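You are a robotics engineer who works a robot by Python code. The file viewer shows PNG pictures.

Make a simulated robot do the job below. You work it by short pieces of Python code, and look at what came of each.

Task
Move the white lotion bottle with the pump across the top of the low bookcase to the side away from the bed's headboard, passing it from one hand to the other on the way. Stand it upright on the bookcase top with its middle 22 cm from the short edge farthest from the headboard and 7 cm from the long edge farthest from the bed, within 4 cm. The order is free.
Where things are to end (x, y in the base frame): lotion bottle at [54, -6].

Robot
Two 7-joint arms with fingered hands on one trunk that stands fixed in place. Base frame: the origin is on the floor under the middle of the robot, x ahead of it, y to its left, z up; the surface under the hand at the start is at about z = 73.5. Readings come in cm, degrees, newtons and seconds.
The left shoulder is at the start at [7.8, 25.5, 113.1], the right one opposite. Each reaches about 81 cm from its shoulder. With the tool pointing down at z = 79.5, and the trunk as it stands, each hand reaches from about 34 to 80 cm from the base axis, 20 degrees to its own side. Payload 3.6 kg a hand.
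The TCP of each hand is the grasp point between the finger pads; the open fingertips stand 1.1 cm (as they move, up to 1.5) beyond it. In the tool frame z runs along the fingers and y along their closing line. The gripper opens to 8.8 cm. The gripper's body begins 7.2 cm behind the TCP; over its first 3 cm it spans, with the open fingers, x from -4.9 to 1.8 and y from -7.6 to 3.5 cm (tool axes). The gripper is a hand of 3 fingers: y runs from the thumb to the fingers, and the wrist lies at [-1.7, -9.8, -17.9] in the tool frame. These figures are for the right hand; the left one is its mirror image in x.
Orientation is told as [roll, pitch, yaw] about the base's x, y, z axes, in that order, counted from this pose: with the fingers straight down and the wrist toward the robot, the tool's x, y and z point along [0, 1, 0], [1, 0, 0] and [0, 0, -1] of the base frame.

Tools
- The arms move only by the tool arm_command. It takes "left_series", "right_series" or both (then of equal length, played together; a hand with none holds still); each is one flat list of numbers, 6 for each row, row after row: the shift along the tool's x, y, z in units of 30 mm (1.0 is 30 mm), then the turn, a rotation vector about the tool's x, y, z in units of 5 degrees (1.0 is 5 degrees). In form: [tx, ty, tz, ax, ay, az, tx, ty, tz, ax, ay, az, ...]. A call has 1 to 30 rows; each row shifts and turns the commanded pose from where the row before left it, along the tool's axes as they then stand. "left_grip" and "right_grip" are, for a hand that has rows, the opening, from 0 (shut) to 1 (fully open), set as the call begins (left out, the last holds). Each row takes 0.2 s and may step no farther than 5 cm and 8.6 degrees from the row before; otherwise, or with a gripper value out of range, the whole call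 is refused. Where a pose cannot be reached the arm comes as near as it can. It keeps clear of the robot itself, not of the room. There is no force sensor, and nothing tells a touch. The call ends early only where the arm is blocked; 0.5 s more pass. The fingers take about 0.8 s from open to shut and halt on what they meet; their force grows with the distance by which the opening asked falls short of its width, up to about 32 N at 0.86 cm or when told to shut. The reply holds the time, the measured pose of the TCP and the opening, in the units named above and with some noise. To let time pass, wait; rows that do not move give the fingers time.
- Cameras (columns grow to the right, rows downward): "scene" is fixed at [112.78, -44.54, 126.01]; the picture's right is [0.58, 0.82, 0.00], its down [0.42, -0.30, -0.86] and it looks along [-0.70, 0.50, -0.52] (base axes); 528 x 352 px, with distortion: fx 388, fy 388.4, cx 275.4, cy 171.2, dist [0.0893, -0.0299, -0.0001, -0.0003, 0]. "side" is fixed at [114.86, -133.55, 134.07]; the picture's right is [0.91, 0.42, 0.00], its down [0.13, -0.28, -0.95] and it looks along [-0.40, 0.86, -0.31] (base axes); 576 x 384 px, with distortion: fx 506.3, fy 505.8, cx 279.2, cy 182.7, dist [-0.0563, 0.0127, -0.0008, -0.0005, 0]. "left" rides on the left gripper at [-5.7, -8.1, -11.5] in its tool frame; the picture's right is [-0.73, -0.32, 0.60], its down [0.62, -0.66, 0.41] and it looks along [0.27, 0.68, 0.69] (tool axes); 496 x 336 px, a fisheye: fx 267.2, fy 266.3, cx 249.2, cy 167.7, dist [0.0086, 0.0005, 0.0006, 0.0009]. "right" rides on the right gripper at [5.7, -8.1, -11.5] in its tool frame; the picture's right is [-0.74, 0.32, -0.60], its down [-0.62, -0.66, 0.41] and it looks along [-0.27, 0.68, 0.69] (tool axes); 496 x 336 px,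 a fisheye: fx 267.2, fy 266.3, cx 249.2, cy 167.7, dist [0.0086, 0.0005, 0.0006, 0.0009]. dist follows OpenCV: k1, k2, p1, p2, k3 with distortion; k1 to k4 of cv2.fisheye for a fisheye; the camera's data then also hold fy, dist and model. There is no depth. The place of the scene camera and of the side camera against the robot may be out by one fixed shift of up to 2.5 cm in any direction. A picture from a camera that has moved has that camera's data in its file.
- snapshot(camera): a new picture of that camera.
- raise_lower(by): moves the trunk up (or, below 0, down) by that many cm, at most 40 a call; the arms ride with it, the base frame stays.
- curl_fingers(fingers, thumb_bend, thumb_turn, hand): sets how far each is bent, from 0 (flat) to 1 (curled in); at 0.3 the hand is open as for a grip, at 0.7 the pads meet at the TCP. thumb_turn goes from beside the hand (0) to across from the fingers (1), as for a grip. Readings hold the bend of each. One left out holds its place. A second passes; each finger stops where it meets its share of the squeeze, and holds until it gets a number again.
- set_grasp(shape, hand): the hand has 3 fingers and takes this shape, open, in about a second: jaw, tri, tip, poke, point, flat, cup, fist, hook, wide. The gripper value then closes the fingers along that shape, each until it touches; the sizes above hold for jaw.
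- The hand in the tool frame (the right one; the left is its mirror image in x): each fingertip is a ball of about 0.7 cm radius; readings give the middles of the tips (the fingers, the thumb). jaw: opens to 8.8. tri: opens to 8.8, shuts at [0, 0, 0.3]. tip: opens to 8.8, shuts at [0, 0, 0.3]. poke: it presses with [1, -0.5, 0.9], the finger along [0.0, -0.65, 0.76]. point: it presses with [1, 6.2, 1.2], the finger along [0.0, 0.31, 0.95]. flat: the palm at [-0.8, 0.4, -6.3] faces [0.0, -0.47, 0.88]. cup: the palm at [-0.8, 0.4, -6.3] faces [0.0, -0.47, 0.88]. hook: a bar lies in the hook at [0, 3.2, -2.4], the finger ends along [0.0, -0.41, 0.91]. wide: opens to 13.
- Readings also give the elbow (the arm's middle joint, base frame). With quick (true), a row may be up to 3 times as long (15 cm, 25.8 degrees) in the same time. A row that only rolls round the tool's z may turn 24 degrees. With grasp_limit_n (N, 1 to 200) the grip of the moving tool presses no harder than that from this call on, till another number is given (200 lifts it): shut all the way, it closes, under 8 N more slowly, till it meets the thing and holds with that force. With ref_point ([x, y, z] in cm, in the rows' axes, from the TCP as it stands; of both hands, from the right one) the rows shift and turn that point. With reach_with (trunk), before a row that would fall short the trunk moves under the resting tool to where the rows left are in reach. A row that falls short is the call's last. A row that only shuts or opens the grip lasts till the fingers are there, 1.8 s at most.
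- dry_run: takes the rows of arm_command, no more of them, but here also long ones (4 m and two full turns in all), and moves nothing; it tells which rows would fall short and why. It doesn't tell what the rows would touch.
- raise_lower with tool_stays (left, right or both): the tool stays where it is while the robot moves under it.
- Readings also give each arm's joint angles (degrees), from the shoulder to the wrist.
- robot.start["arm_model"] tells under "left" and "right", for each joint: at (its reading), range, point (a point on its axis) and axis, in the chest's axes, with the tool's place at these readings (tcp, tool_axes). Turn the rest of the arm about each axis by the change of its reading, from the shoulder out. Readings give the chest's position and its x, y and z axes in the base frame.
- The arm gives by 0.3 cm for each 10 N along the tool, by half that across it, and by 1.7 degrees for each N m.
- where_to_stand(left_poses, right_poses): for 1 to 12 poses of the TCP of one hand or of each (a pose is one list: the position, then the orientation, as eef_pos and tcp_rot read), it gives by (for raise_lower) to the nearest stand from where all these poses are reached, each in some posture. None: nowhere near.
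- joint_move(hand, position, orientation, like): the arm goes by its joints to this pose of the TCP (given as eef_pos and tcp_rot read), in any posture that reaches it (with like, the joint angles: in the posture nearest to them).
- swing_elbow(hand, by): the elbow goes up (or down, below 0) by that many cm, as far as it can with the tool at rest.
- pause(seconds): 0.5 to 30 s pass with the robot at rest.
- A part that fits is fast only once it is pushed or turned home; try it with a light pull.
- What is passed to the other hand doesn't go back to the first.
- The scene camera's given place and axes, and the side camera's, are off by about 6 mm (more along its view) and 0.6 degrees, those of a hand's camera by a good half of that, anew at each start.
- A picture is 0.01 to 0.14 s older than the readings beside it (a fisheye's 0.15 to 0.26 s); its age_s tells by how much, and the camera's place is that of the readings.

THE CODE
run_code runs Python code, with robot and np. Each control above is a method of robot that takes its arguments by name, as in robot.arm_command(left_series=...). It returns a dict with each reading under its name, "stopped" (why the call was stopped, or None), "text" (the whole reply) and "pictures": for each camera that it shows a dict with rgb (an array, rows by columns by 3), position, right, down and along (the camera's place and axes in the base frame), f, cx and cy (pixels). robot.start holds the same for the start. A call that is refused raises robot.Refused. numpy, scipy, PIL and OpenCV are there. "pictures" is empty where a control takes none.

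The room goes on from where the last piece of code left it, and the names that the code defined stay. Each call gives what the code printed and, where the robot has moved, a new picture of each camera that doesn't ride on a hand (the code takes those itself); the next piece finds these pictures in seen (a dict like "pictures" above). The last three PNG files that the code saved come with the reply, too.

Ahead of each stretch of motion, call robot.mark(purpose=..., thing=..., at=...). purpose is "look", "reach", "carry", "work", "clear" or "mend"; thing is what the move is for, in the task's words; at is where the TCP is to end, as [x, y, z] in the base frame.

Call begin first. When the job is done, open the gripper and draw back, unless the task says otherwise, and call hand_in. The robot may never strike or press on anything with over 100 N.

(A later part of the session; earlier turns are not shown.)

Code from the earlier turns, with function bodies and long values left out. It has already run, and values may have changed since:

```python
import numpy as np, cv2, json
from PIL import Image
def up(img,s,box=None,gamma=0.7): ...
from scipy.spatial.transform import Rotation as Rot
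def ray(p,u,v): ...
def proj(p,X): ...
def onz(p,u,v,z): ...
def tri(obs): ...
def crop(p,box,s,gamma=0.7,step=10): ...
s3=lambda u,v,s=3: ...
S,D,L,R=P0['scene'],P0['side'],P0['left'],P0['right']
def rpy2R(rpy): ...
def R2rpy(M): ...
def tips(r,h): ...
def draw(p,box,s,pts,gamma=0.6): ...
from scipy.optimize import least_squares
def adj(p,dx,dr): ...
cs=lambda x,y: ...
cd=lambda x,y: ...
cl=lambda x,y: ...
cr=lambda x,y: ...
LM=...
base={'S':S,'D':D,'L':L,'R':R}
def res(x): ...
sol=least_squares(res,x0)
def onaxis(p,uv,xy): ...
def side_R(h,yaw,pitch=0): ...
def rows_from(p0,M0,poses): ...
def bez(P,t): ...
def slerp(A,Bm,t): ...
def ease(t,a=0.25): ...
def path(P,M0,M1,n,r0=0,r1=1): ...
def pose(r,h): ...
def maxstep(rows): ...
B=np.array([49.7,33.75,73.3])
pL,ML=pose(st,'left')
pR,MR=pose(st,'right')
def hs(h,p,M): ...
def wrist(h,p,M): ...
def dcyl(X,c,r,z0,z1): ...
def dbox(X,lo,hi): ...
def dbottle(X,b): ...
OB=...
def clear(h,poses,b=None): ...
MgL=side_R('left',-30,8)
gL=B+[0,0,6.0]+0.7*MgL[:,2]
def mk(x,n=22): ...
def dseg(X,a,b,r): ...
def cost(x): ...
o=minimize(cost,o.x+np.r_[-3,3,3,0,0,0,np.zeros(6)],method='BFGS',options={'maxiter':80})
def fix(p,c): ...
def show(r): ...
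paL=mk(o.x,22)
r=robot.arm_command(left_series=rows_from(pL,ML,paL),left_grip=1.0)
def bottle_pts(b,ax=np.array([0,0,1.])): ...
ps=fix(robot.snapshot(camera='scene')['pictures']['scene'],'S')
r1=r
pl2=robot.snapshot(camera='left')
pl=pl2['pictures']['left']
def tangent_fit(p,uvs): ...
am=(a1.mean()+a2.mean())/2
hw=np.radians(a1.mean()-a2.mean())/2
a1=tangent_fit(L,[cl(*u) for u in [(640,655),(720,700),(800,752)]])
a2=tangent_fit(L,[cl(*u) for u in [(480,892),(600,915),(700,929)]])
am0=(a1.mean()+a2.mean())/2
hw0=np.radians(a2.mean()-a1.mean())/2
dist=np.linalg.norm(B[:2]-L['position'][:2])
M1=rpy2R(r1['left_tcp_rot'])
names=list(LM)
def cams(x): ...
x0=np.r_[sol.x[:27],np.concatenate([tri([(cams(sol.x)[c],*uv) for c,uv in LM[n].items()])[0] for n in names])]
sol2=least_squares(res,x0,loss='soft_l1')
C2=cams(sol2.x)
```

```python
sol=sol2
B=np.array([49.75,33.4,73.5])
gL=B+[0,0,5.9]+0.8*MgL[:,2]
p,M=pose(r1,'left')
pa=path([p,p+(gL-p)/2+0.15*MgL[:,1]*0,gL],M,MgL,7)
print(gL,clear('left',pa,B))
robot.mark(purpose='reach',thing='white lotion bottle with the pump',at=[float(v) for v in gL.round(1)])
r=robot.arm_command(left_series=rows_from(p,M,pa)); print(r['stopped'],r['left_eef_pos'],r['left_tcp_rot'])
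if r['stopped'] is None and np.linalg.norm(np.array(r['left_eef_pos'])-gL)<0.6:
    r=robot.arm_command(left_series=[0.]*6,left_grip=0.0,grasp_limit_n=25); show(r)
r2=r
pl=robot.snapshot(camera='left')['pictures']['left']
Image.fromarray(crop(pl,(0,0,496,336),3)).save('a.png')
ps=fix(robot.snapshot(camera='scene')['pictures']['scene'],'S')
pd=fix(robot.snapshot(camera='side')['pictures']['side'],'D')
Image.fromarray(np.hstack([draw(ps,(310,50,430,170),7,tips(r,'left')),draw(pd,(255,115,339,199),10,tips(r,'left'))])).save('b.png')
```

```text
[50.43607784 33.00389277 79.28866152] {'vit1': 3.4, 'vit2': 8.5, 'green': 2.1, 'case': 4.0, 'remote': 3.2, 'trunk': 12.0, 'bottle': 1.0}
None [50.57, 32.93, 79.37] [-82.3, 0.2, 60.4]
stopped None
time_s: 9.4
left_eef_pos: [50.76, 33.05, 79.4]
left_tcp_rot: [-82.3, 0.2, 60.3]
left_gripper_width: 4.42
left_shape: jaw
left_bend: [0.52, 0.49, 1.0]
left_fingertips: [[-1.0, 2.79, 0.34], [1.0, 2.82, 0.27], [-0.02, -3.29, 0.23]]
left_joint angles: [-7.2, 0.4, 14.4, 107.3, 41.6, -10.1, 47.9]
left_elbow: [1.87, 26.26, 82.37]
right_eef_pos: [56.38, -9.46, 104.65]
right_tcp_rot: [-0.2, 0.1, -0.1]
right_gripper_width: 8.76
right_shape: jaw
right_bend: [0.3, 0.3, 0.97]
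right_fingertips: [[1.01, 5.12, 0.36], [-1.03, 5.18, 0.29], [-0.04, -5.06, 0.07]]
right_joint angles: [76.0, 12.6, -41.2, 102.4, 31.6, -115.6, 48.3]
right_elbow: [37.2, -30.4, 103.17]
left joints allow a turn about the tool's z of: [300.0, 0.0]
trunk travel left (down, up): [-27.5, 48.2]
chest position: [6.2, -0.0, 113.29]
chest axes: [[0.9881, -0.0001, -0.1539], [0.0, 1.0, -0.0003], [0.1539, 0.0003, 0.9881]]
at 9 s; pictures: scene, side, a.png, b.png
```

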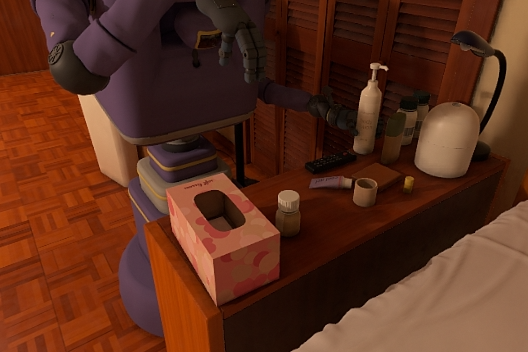

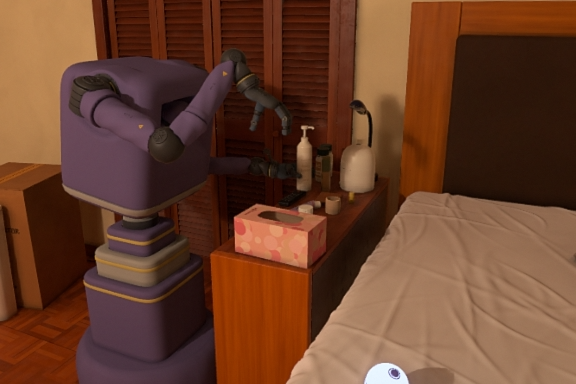

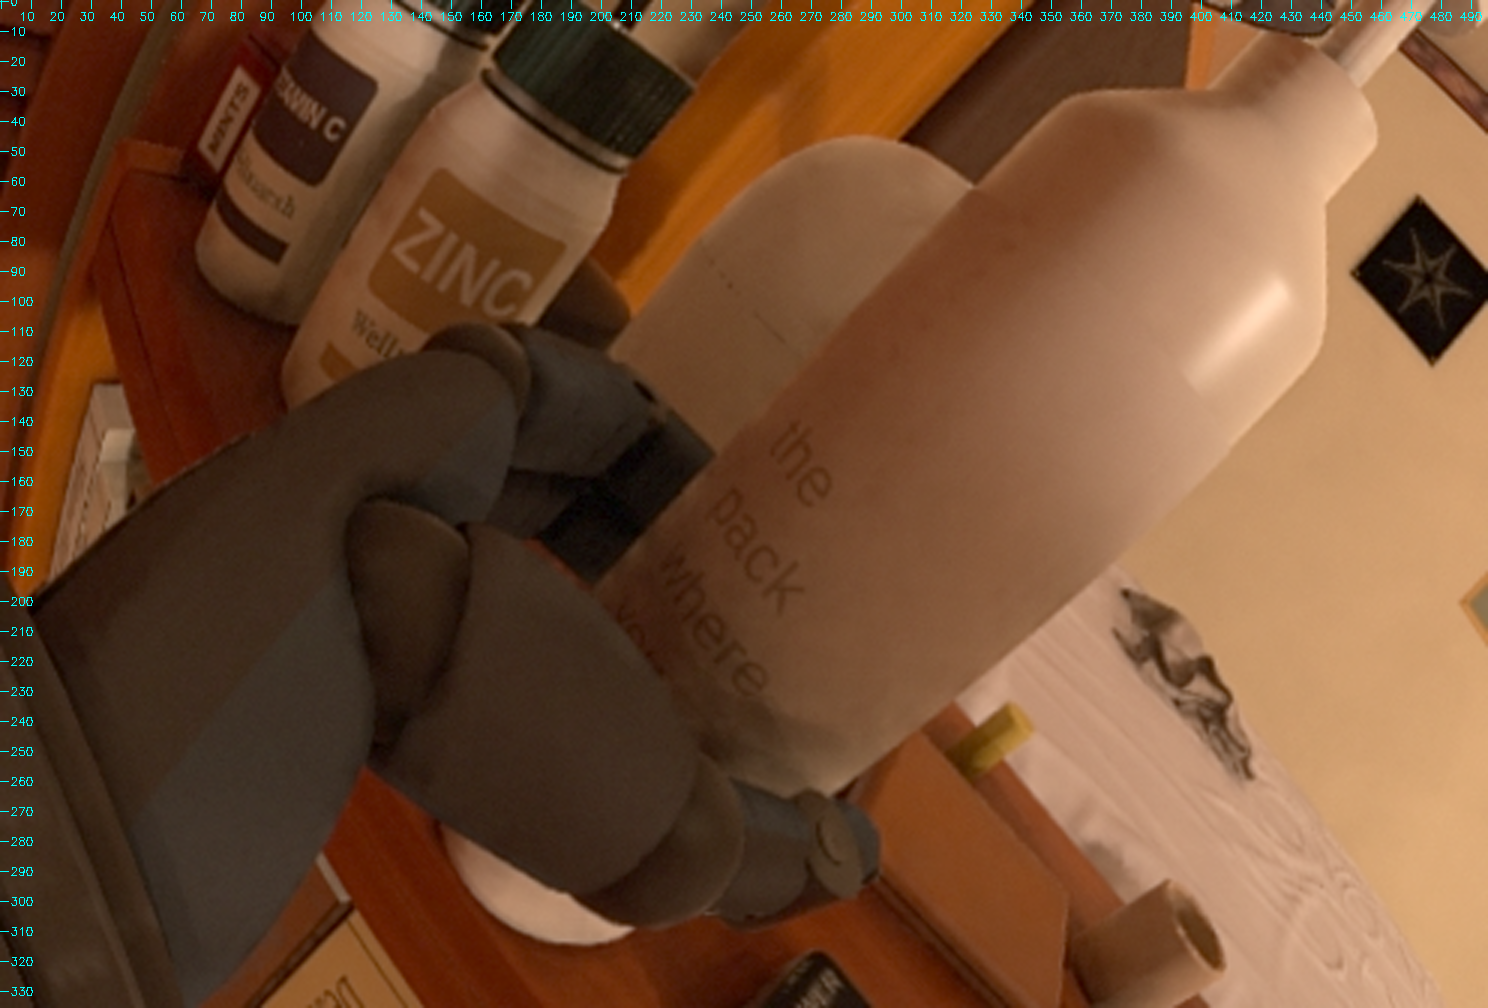

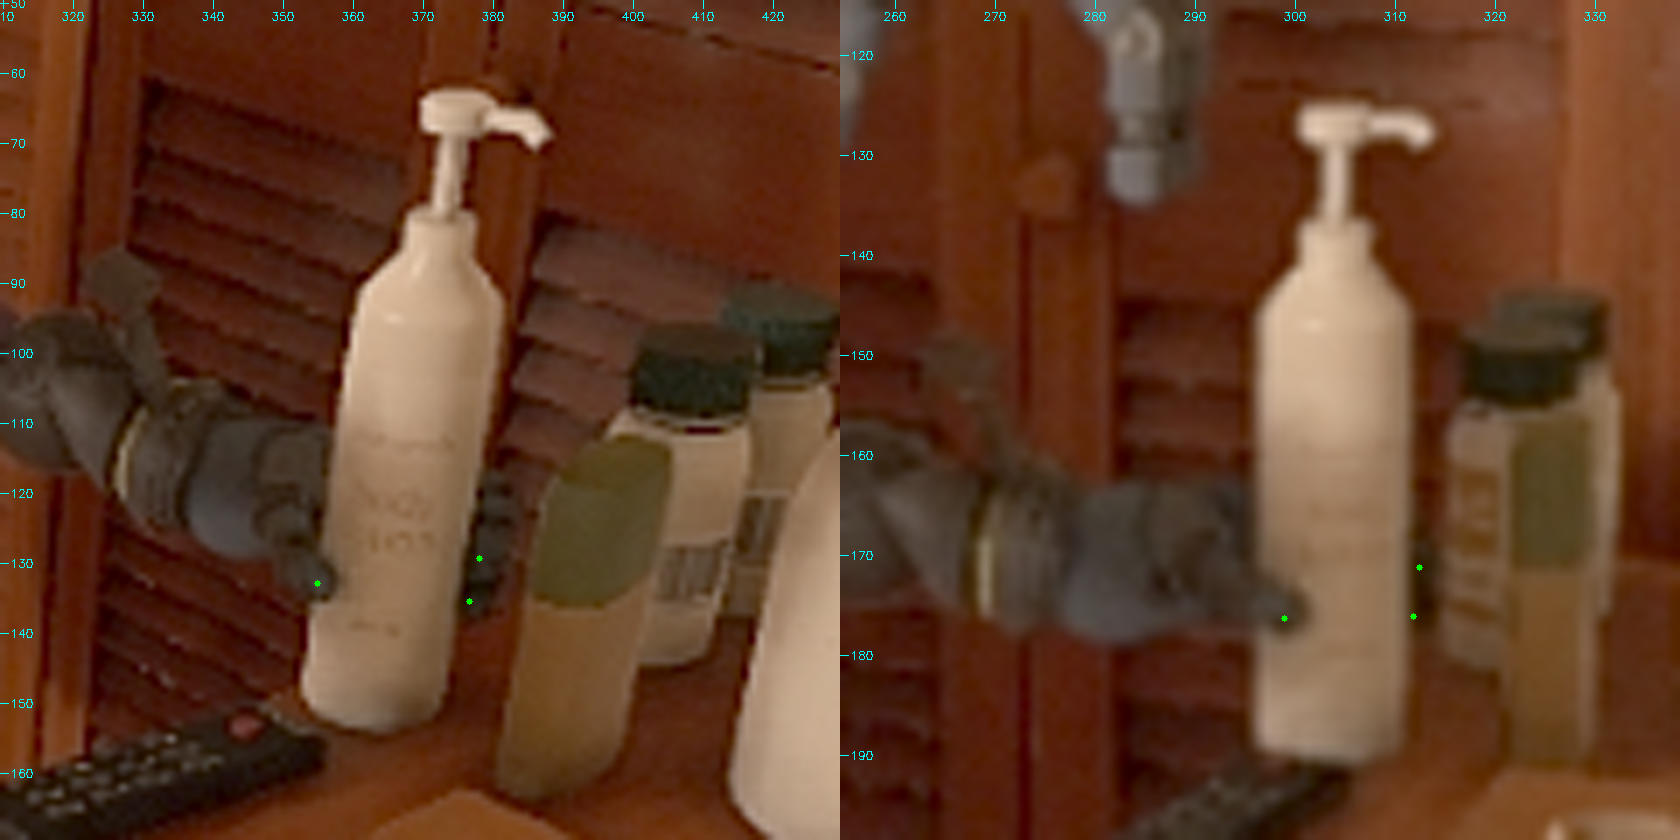

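```python
pL2,ML2=pose(r2,'left'); pR2,MR2=pose(r2,'right')
bt=ML2.T@(B-pL2); at=ML2.T@np.array([0,0,1.]); print(bt,at)
H=np.array([52,8,79.5])
MhL=Rot.from_euler('z',-30,degrees=True).as_matrix()@ML2
hL=H-MhL@bt
n=22
paL=path([pL2,pL2+[0,0,9],hL+[-1.5,15,0.5],hL],ML2,MhL,n,0.12,1)
MhR=side_R('right',62,8); hR=H+[0,0,13.4]+0.9*MhR[:,2]; preR=hR-8.5*MhR[:,2]
paR=path([pR2,[54,-9,100],[47,-5,95],preR],MR2,MhR,n)
gap=99;bc={};gb=99
for (p,M),(q,N) in zip(paL,paR):
    b=p+M@bt; XL,rL=hs('left',p,M);XR,rR=hs('right',q,N)
    gap=min(gap,(np.linalg.norm(XL[:,None]-XR,axis=2)-rL[:,None]-rR).min()); gb=min(gb,(dbottle(XR,b)-rR).min())
    X=bottle_pts(b)
    for k in ['remote','green','vit1']: bc[k]=min(bc.get(k,99),OB[k](X).min().round(1))
print(gap,gb,bc,clear('left',paL),clear('right',paR))
rl,rr=rows_from(pL2,ML2,paL),rows_from(pR2,MR2,paR); print(maxstep(rl),maxstep(rr),hL,preR)
print(robot.dry_run(left_series=rl+[0.]*6,right_series=rows_from(pR2,MR2,paR+[(hR,MhR)]))['text'])
```

```text
[ 5.9882277  -0.17579619 -0.25064863] [-0.99097716 -0.00349065 -0.13398537]
6.131680087732405 5.033557942948753 {'remote': np.float64(2.5), 'green': np.float64(3.8), 'vit1': np.float64(7.7)} {'vit1': 3.3, 'vit2': 9.7, 'green': 1.0, 'case': 4.2, 'remote': 3.5, 'trunk': 8.8, 'nozzle': 6.8} {'tissue': 11.5, 'trunk': 6.6}
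(np.float64(2.4), np.float64(2.07)) (np.float64(1.2), np.float64(5.21)) [52.69968566  7.19189111 85.4       ] [48.4667395   1.35490346 93.95771557]
every row is in reach
left fingertips at the last pose, as now bent (base frame): [[55.1, 8.1, 86.3], [55.0, 8.4, 84.3], [49.7, 5.3, 85.3]]
right fingertips at the last pose, as now bent (base frame): [[57.0, 6.8, 94.0], [56.9, 6.5, 92.0], [47.9, 11.3, 93.0]]
at 9 s; pictures: scene, side
```

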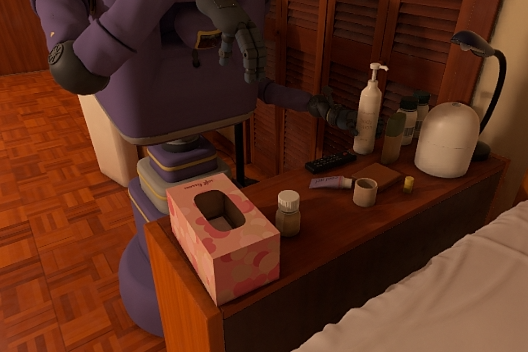

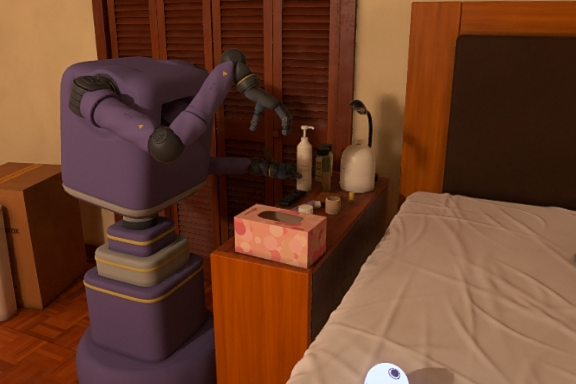

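```python
paL=path([pL2,pL2+[-1,0,9],hL+[-2.5,15,0.5],hL],ML2,MhL,n,0.12,1)
rl=rows_from(pL2,ML2,paL)
robot.mark(purpose='carry',thing='white lotion bottle with the pump, to the other hand',at=[float(v) for v in hL.round(1)])
r=robot.arm_command(left_series=rl,right_series=rr,right_grip=1.0); show(r); r3=r
def fixh(p,r,h):
    i=2 if h=='left' else 3; M=rpy2R(r[h+'_tcp_rot'])@(ML if h=='left' else MR).T
    return adj(p,M@sol.x[3+6*i:6+6*i],M@sol.x[6+6*i:9+6*i])
def snaps(r):
    return (fix(robot.snapshot(camera='scene')['pictures']['scene'],'S'),fix(robot.snapshot(camera='side')['pictures']['side'],'D'),
            fixh(robot.snapshot(camera='left')['pictures']['left'],r,'left'),fixh(robot.snapshot(camera='right')['pictures']['right'],r,'right'))
ps,pd,pl,pr=snaps(r)
p,M=pose(r,'left'); b=p+M@bt; ax=M@at; print(b,ax)
bp=bottle_pts(b,ax)
Image.fromarray(draw(pr,(0,0,496,336),3,bp)).save('a.png')
Image.fromarray(draw(pl,(0,0,496,336),3,bp)).save('c.png')
Image.fromarray(np.hstack([draw(ps,(220,30,360,180),6,bp),draw(pd,(220,110,330,210),9,bp)])).save('b.png')
```

```text
stopped None
time_s: 14.8
left_eef_pos: [52.55, 7.03, 85.21]
left_tcp_rot: [-82.3, 0.4, 30.3]
left_gripper_width: 3.09
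left_shape: jaw
left_bend: [0.59, 0.52, 1.0]
left_fingertips: [[-1.0, 2.0, 0.18], [0.99, 1.94, 0.24], [0.06, -2.06, 0.1]]
left_joint angles: [1.8, -1.6, -13.4, 111.1, 23.0, -23.2, 60.1]
left_elbow: [6.61, 23.96, 81.79]
right_eef_pos: [48.27, 1.43, 94.22]
right_tcp_rot: [82.2, 0.0, -27.9]
right_gripper_width: 8.76
right_shape: jaw
right_bend: [0.3, 0.3, 0.97]
right_fingertips: [[1.01, 5.12, 0.36], [-1.03, 5.18, 0.29], [-0.04, -5.06, 0.07]]
right_joint angles: [15.4, 10.5, -42.3, 124.3, -22.1, -44.3, 115.9]
right_elbow: [13.61, -29.15, 82.6]
left joints allow a turn about the tool's z of: [300.0, 0.0]
right joints allow a turn about the tool's z of: [50.0, -310.0]
trunk travel left (down, up): [-27.5, 48.2]
chest position: [6.16, -0.03, 113.28]
chest axes: [[0.9881, 0.0, -0.1536], [0.0, 1.0, -0.0001], [0.1536, 0.0001, 0.9881]]
[51.83253388  7.82771883 79.31072148] [0.00301381 0.00176113 0.99999391]
at 15 s; pictures: scene, side, a.png, c.png, b.png
```

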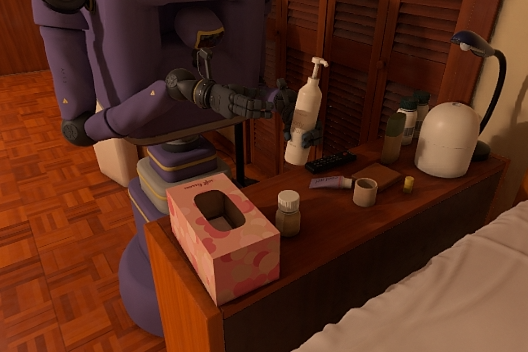

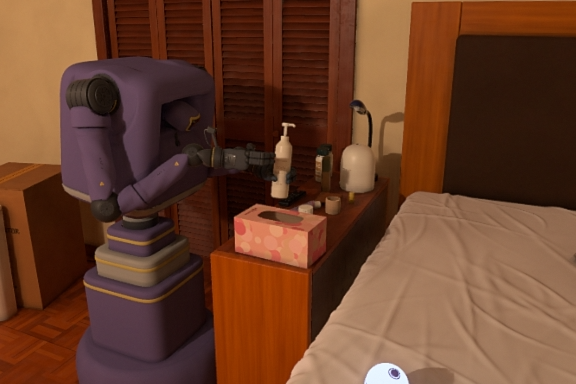

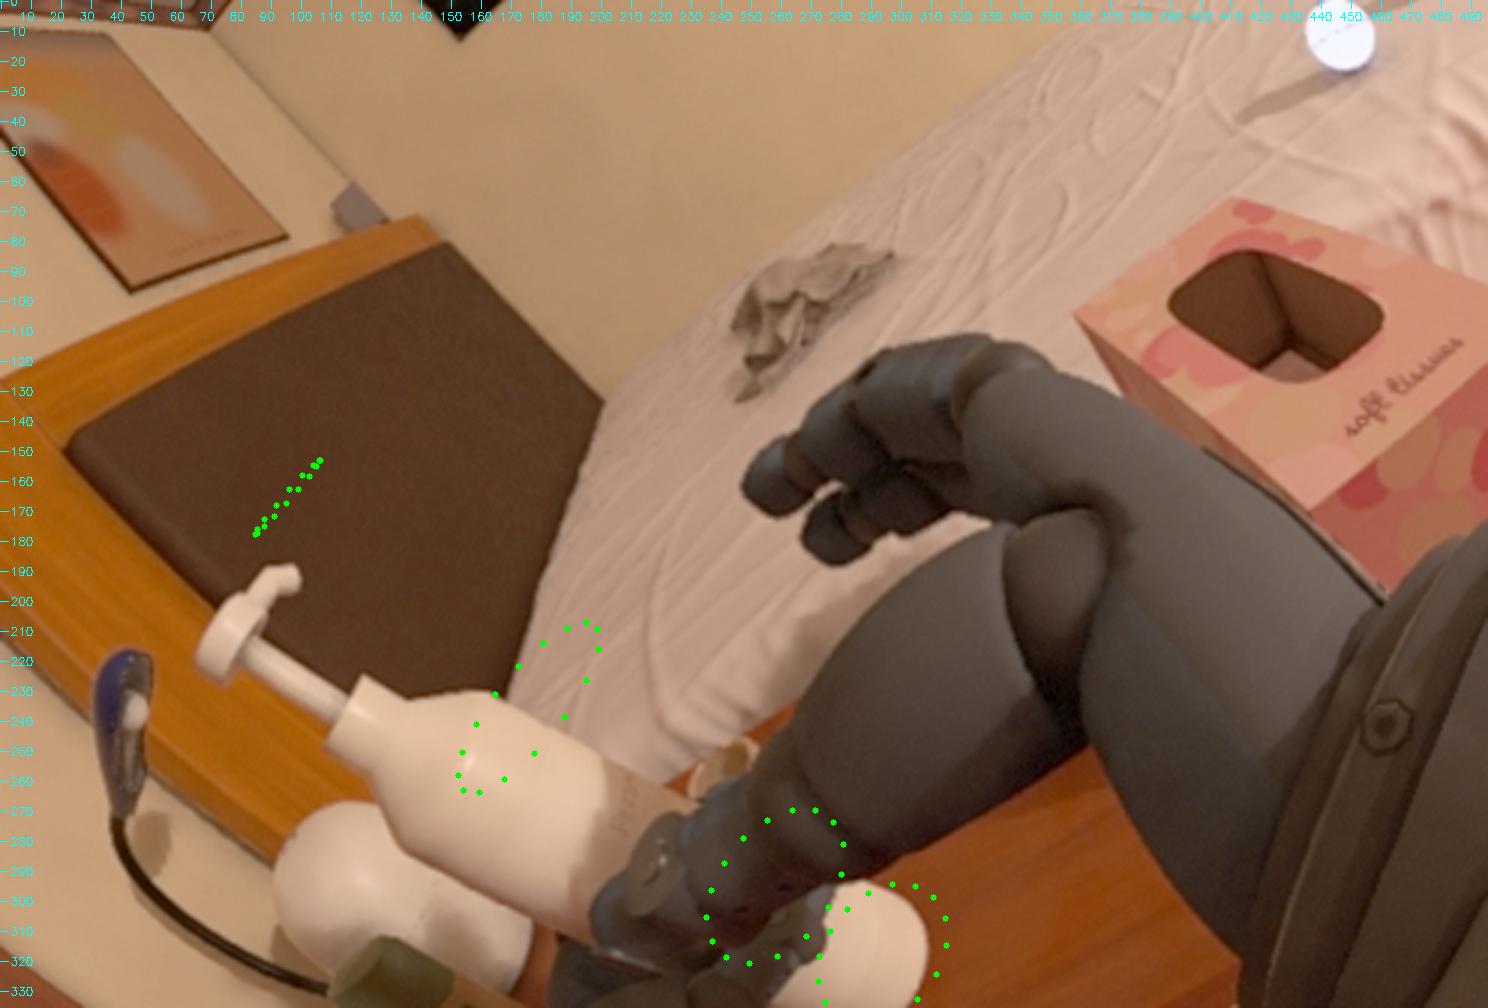

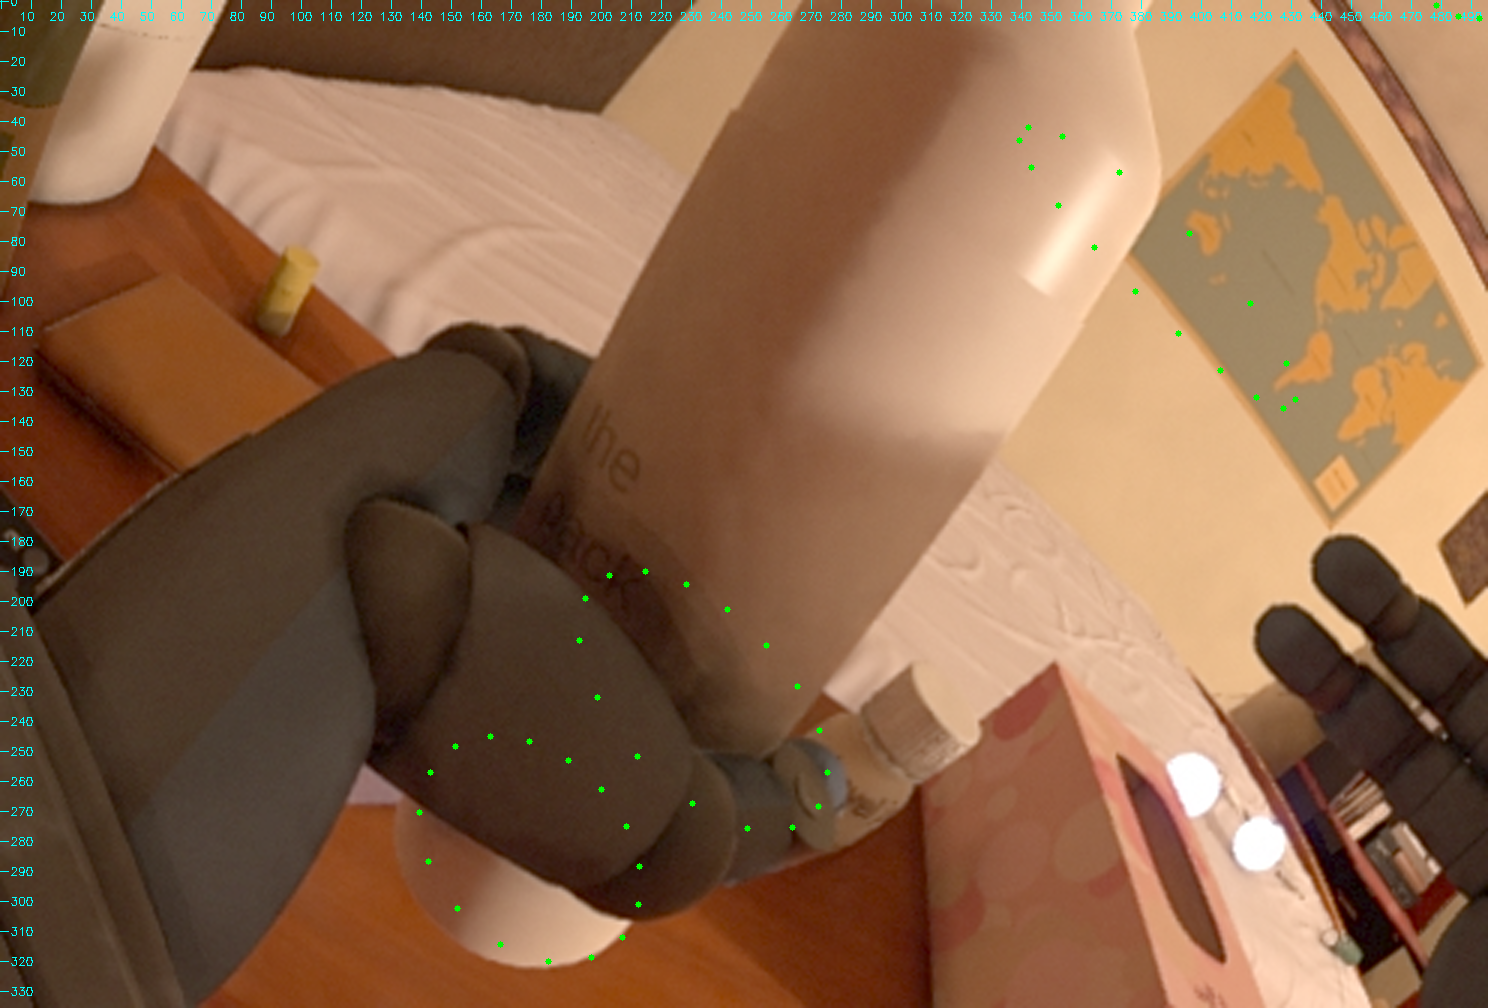

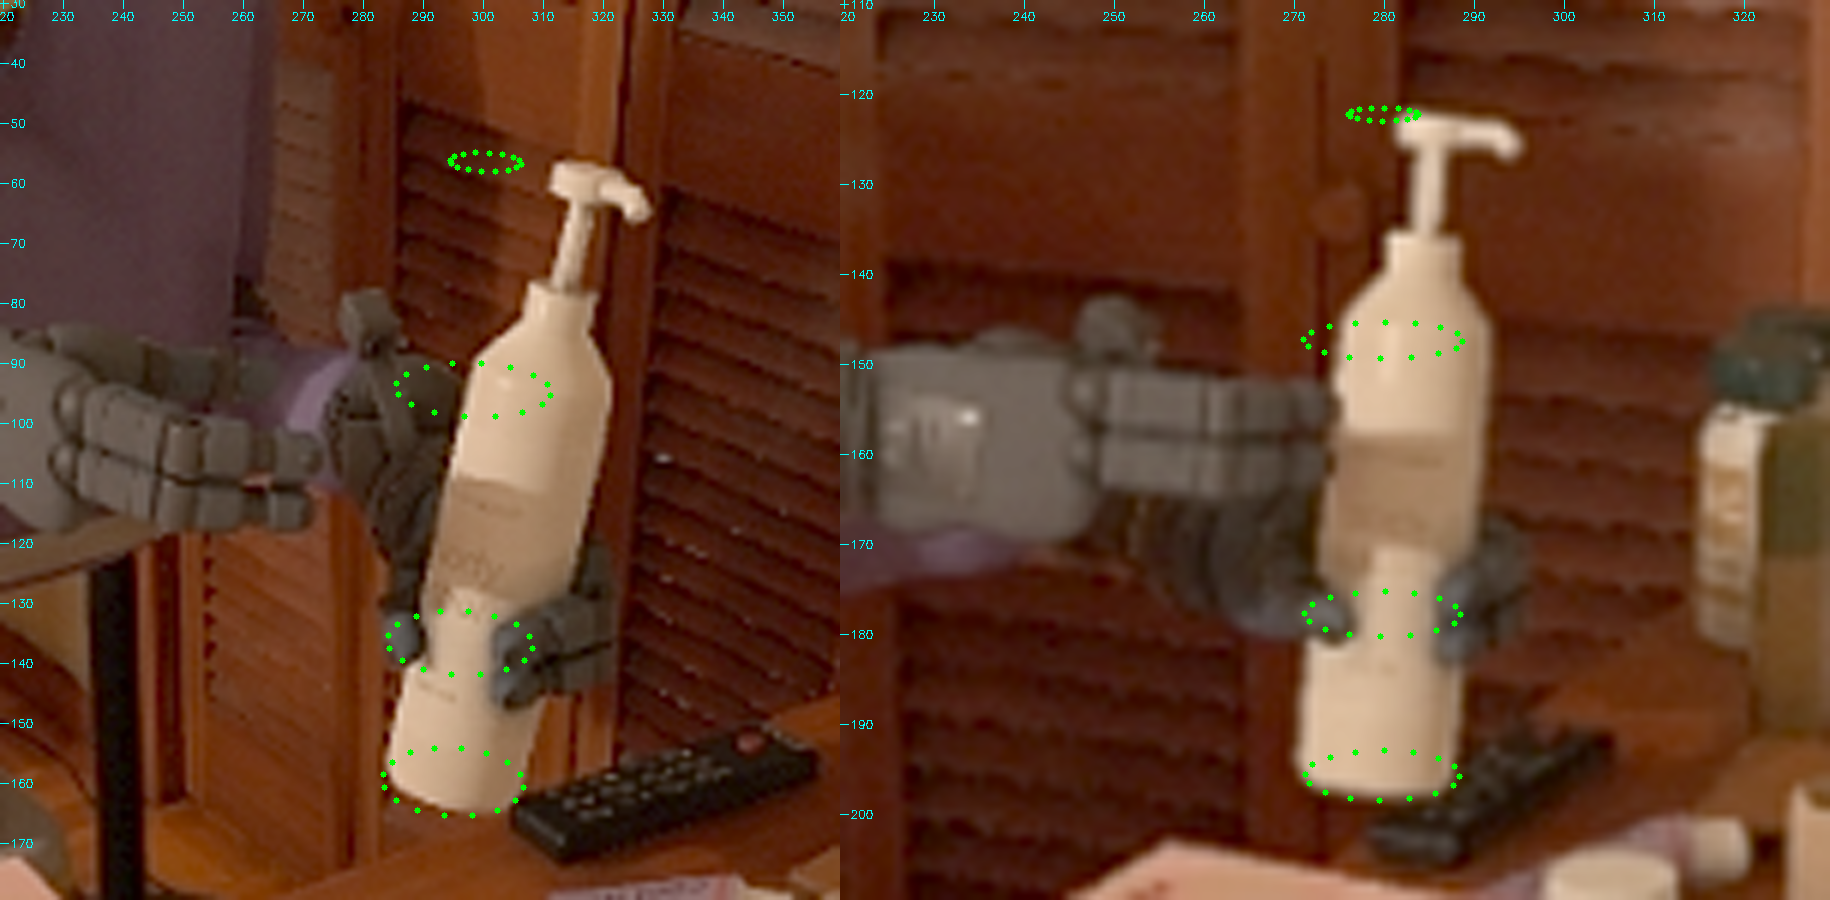

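```python
def fit_bottle(edges,pts,b0,a0=(0,0)):
    def f(x):
        b=x[:3]; a=np.array([x[3],x[4],1.]); a/=np.linalg.norm(a); e=[]
        for p,uv,rad,w in edges:
            o_,d=ray(p,*uv); nn=np.cross(d,a); e.append(w*(abs((b-o_)@nn)/np.linalg.norm(nn)-rad))
        for p,uv,h,w in pts:
            o_,d=ray(p,*uv); X=b+a*h-o_; e+=list(w*(X-d*(X@d)))
        return np.array(e)
    s=least_squares(f,np.r_[b0,a0]); a=np.array([s.x[3],s.x[4],1.]); return s.x[:3],a/np.linalg.norm(a),s.fun.round(2)
c1=lambda x,y:(220+(x+.5)/6-.5,30+(y+.5)/6-.5)
c2=lambda x,y:(220+(x-840+.5)/9-.5,110+(y+.5)/9-.5)
E=[(ps,c1(*u),2.75,1) for u in [(466,380),(430,570),(387,760),(612,395),(587,540),(527,775)]]+[(pd,c2(*u),2.75,1) for u in [(1338,325),(1318,550),(1296,765),(1493,335),(1479,520),(1458,770)]]
E+=[(pl,s3(*u),2.75,1) for u in [(765,50),(650,255),(560,430),(1120,265),(985,460),(830,680)]]+[(pr,s3(*u),2.75,1) for u in [(520,703),(660,785),(440,872),(580,938)]]
Pt=[(ps,c1(582,168),23.8,1),(pd,c2(1432,118),23.8,1),(pr,s3(218,630),23.8,1),(ps,c1(562,290),19.5,1),(pd,c2(1424,236),19.5,1),(pr,s3(343,712),19.5,1)]
b3,a3,e=fit_bottle(E,Pt,b+[0,1,0],(0,0.15)); print(b3,a3,np.degrees(np.arccos(a3[2])),e)
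pL3,ML3=pose(r3,'left'); pR3,MR3=pose(r3,'right')
bt3=ML3.T@(b3-pL3); at3=ML3.T@a3; print(bt3,at3,'axis at TCP height',bt3+at3*(-bt3[0]/at3[0]), -bt3[0]/at3[0])
ps2,pd2,pl2,pr2=snaps(r3)
bp=bottle_pts(b3,a3)
Image.fromarray(np.hstack([draw(ps2,(220,30,360,180),6,bp),draw(pd2,(220,110,330,210),9,bp)])).save('b.png')
Image.fromarray(np.vstack([draw(pl2,(0,0,496,336),2,bp),draw(pr2,(0,0,496,336),2,bp)])).save('a.png')
```

```text
[51.50136064  8.21065507 78.92852892] [0.00653067 0.18916537 0.98192353] 10.91065611546605 [-0.07 -0.15  0.04 -0.12  0.18 -0.04 -0.    0.06  0.22 -0.02  0.05  0.06
 -0.02 -0.06 -0.08 -0.13 -0.12  0.03 -0.   -0.12 -0.13 -0.11  0.1   0.17
  0.14  0.05  0.05  0.16  0.05 -0.05 -0.11 -0.04 -0.01  0.08 -0.01 -0.
  0.01  0.03 -0.09 -0.3 ]
[ 6.43429289 -0.26585732 -0.69257834] [-0.95230353  0.09422018 -0.29024221] axis at TCP height [ 0.          0.37074666 -2.65361632] 6.75655678518597
at 15 s; pictures: b.png, a.png
```

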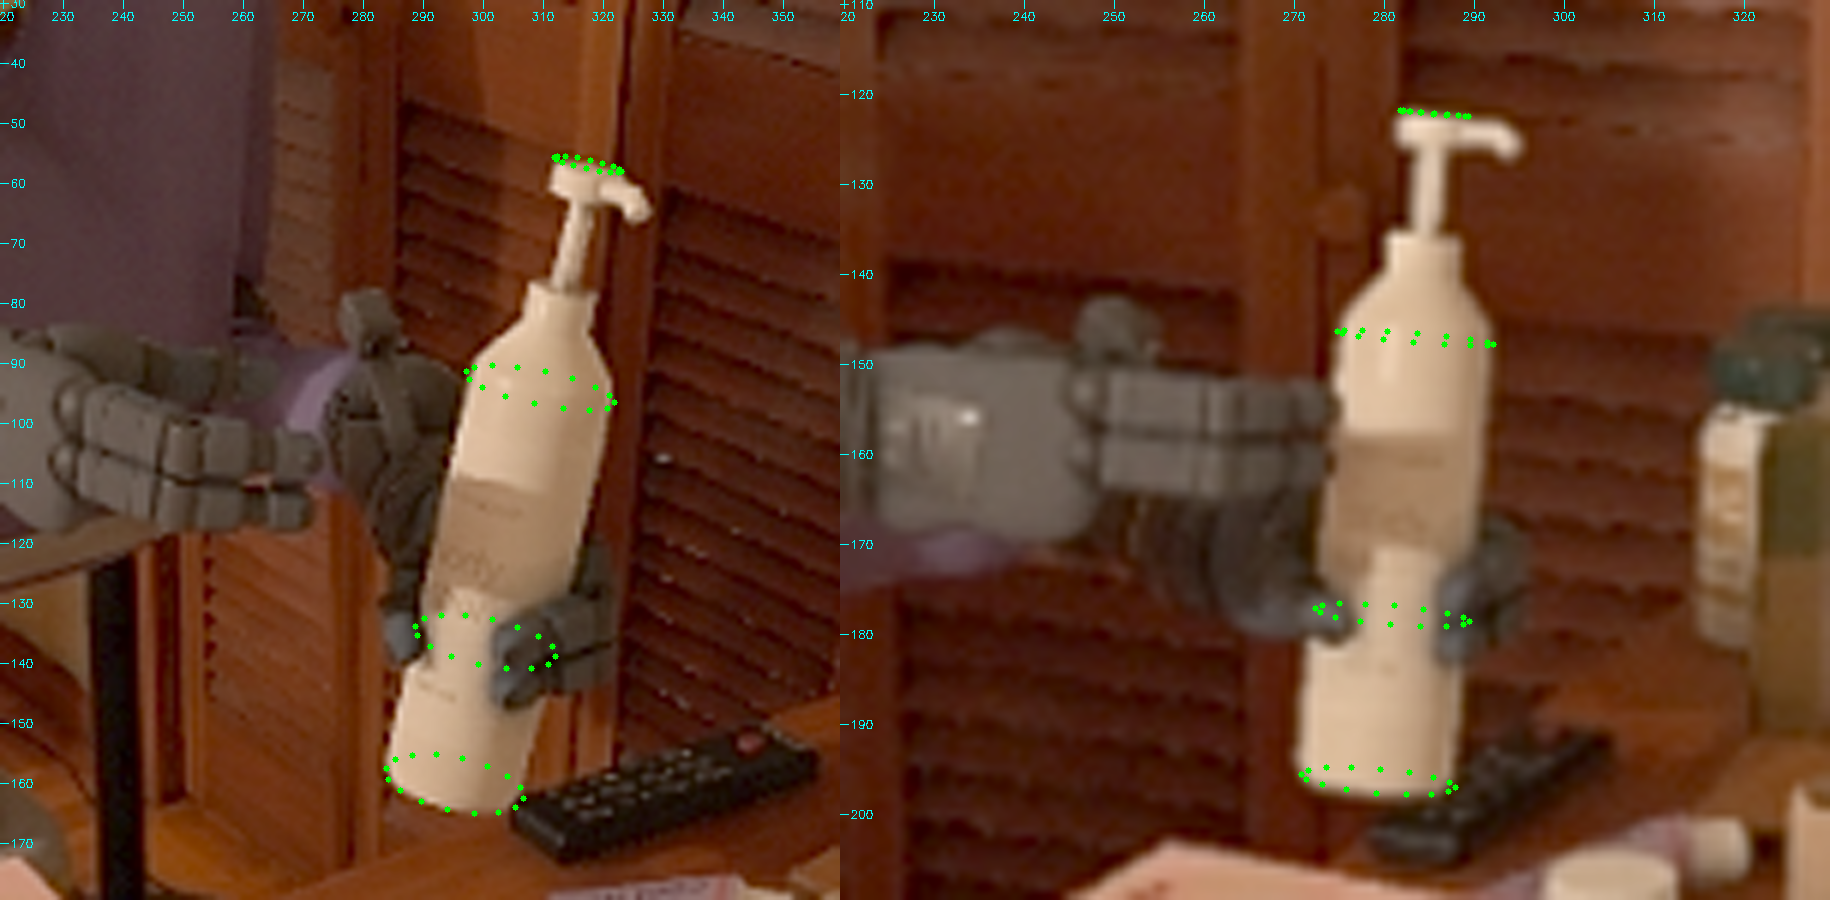

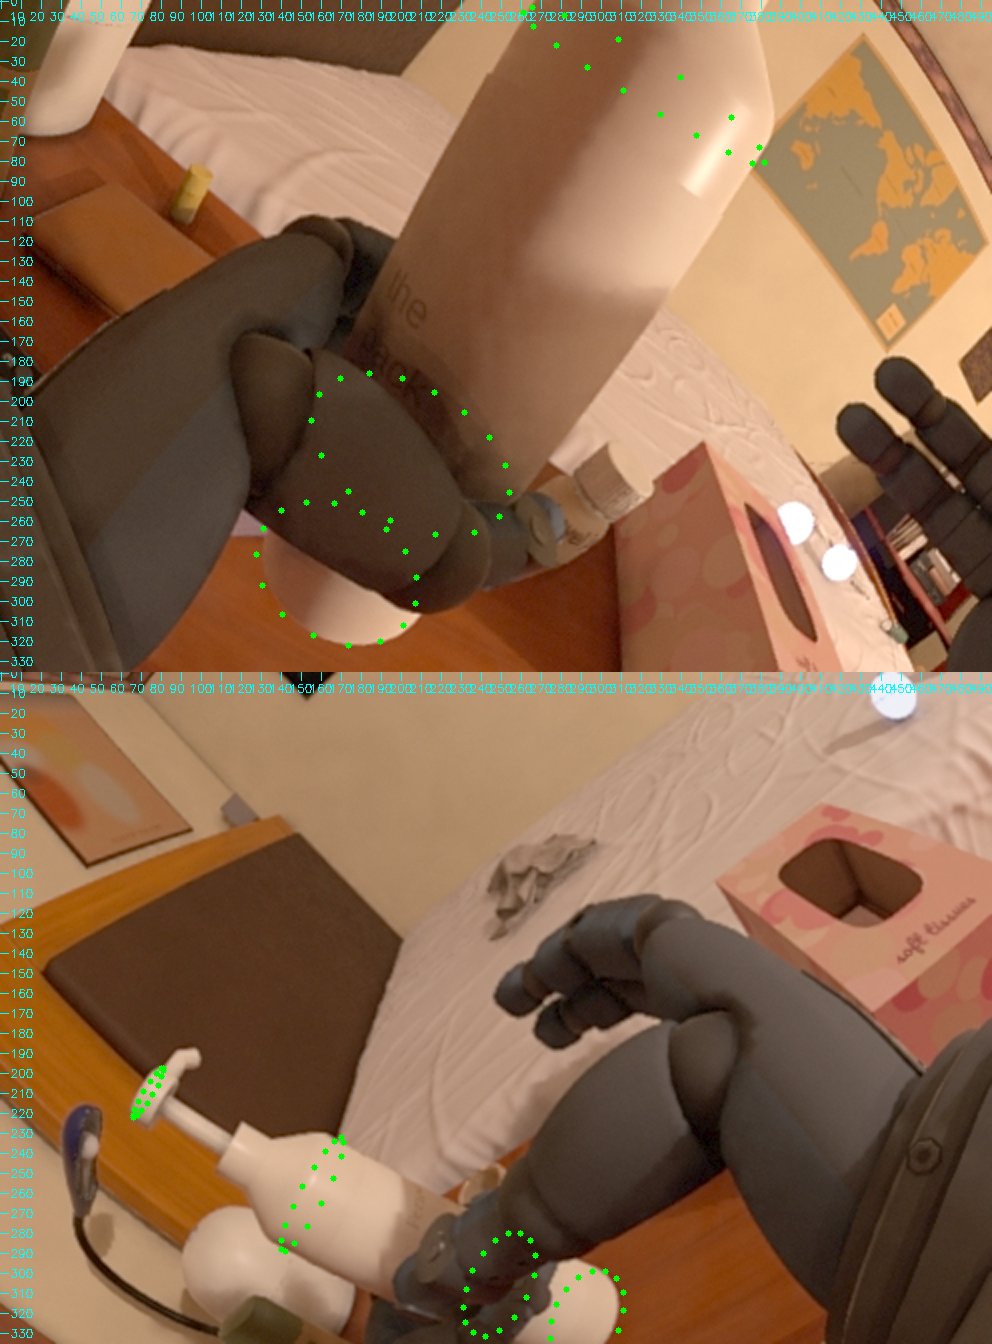

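```python
def align(a,b):
    v=np.cross(a,b); s=np.linalg.norm(v); return Rot.from_rotvec(v/s*np.arctan2(s,a@b)).as_matrix() if s>1e-9 else np.eye(3)
aR=np.array([0.965,0.06,-0.255]); aR/=np.linalg.norm(aR)
M0=side_R('right',66,24); MhR=align(M0@aR,a3)@M0
hR=b3+13.8*a3-MhR@np.array([0,0.3,-2.3]); print(hR,R2rpy(MhR))
paR=path([pR3,pR3+(hR-7*MhR[:,2]-pR3)*0.6,hR-6*MhR[:,2],hR],MR3,MhR,12,0,0.75)
XL,rL=hs('left',pL3,ML3)
for q,N in paR:
    XR,rR=hs('right',q,N); Dm=np.linalg.norm(XL[:,None]-XR,axis=2)-rL[:,None]-rR
    print(q.round(1),'hands',Dm.min().round(1),np.unravel_index(Dm.argmin(),Dm.shape),'bottle',(dseg(XR,b3,b3+16*a3,2.75)-rR).min().round(1))
rr=rows_from(pR3,MR3,paR); print(maxstep(rr))
Mup=Rot.from_euler('z',-25,degrees=True).as_matrix()@align(a3,np.array([0,0,1.]))@MhR
G=np.array([54.1,-5.8,73.5]); sR=G-Mup@(MhR.T@(b3-hR)); print(sR,R2rpy(Mup),clear('right',[(sR-s*Mup[:,2],Mup) for s in range(11)],G))
print(robot.dry_run(right_series=rows_from(pR3,MR3,paR+[(sR+[0,0,3],Mup),(sR,Mup),(sR-11*Mup[:,2],Mup)]))['text'])
```

```text
[52.23598142 12.81064513 91.47583828] [ 64.98084639  -7.39316835 -22.67661813]
[48.3  1.6 94.2] hands 5.8 (np.int64(18), np.int64(10)) bottle 6.8
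[48.4  2.2 94.2] hands 5.4 (np.int64(18), np.int64(10)) bottle 6.4
[48.6  3.1 94.2] hands 4.7 (np.int64(18), np.int64(10)) bottle 5.7
[48.9  4.2 94.2] hands 3.9 (np.int64(18), np.int64(10)) bottle 4.9
[49.2  5.4 94. ] hands 3.3 (np.int64(18), np.int64(10)) bottle 4.1
[49.6  6.6 93.8] hands 2.7 (np.int64(18), np.int64(10)) bottle 3.1
[50.1  7.8 93.5] hands 2.5 (np.int64(18), np.int64(10)) bottle 2.1
[50.6  9.1 93.1] hands 2.6 (np.int64(18), np.int64(10)) bottle 1.4
[51.2 10.5 92.6] hands 2.7 (np.int64(18), np.int64(11)) bottle 1.1
[51.7 11.8 92. ] hands 2.2 (np.int64(14), np.int64(10)) bottle 0.9
[52.1 12.5 91.6] hands 1.7 (np.int64(14), np.int64(10)) bottle 0.8
[52.2 12.8 91.5] hands 1.5 (np.int64(14), np.int64(10)) bottle 0.6
(np.float64(1.61), np.float64(2.83))
[55.59456995 -4.13243124 86.69545466] [ 75.19800192  -3.44007109 -48.64420452] {'case': 11.2, 'tissue': 2.8, 'pill': 5.5, 'trunk': 3.5, 'bottle': 0.5}
every row is in reach
right fingertips at the last pose, as now bent (base frame): [[51.3, -14.5, 90.6], [51.0, -15.0, 88.7], [44.3, -7.2, 89.1]]
at 15 s; pictures: scene, side
```

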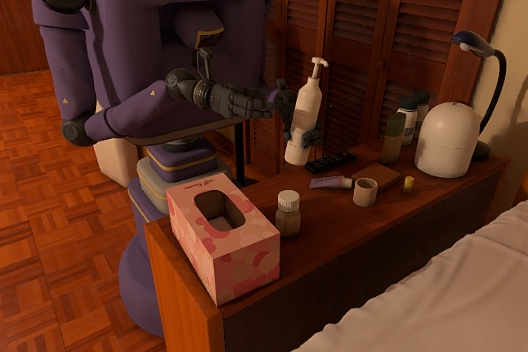

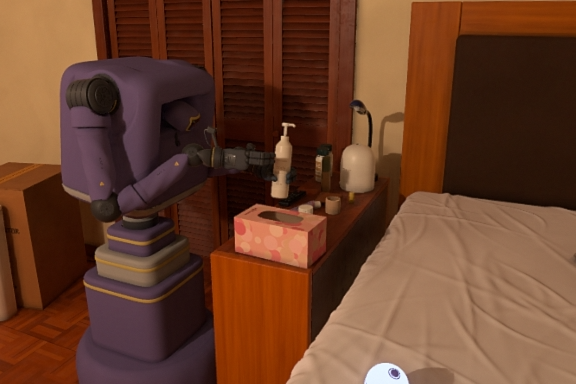

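```python
robot.mark(purpose='reach',thing='white lotion bottle with the pump, held by the left hand',at=[float(v) for v in hR.round(1)])
r=robot.arm_command(right_series=rr); print(r['stopped'],r['right_eef_pos'],r['right_tcp_rot'],r['left_eef_pos'],r['left_gripper_width']); r4=r
ps,pd,pl,pr=snaps(r)
bp=np.vstack([bottle_pts(b3,a3)[48:],tips(r,'right')])
Image.fromarray(np.hstack([draw(ps,(220,30,360,180),6,bp),draw(pd,(220,110,330,210),9,bp)])).save('b.png')
bp=bottle_pts(b3,a3)
Image.fromarray(np.vstack([draw(pl,(0,0,496,336),2,bp),draw(pr,(0,0,496,336),2,bp)])).save('a.png')
```

```text
None [52.2, 12.82, 91.53] [65.1, -7.2, -22.9] [52.56, 7.06, 85.18] 3.09
at 18 s; pictures: scene, side, b.png, a.png
```

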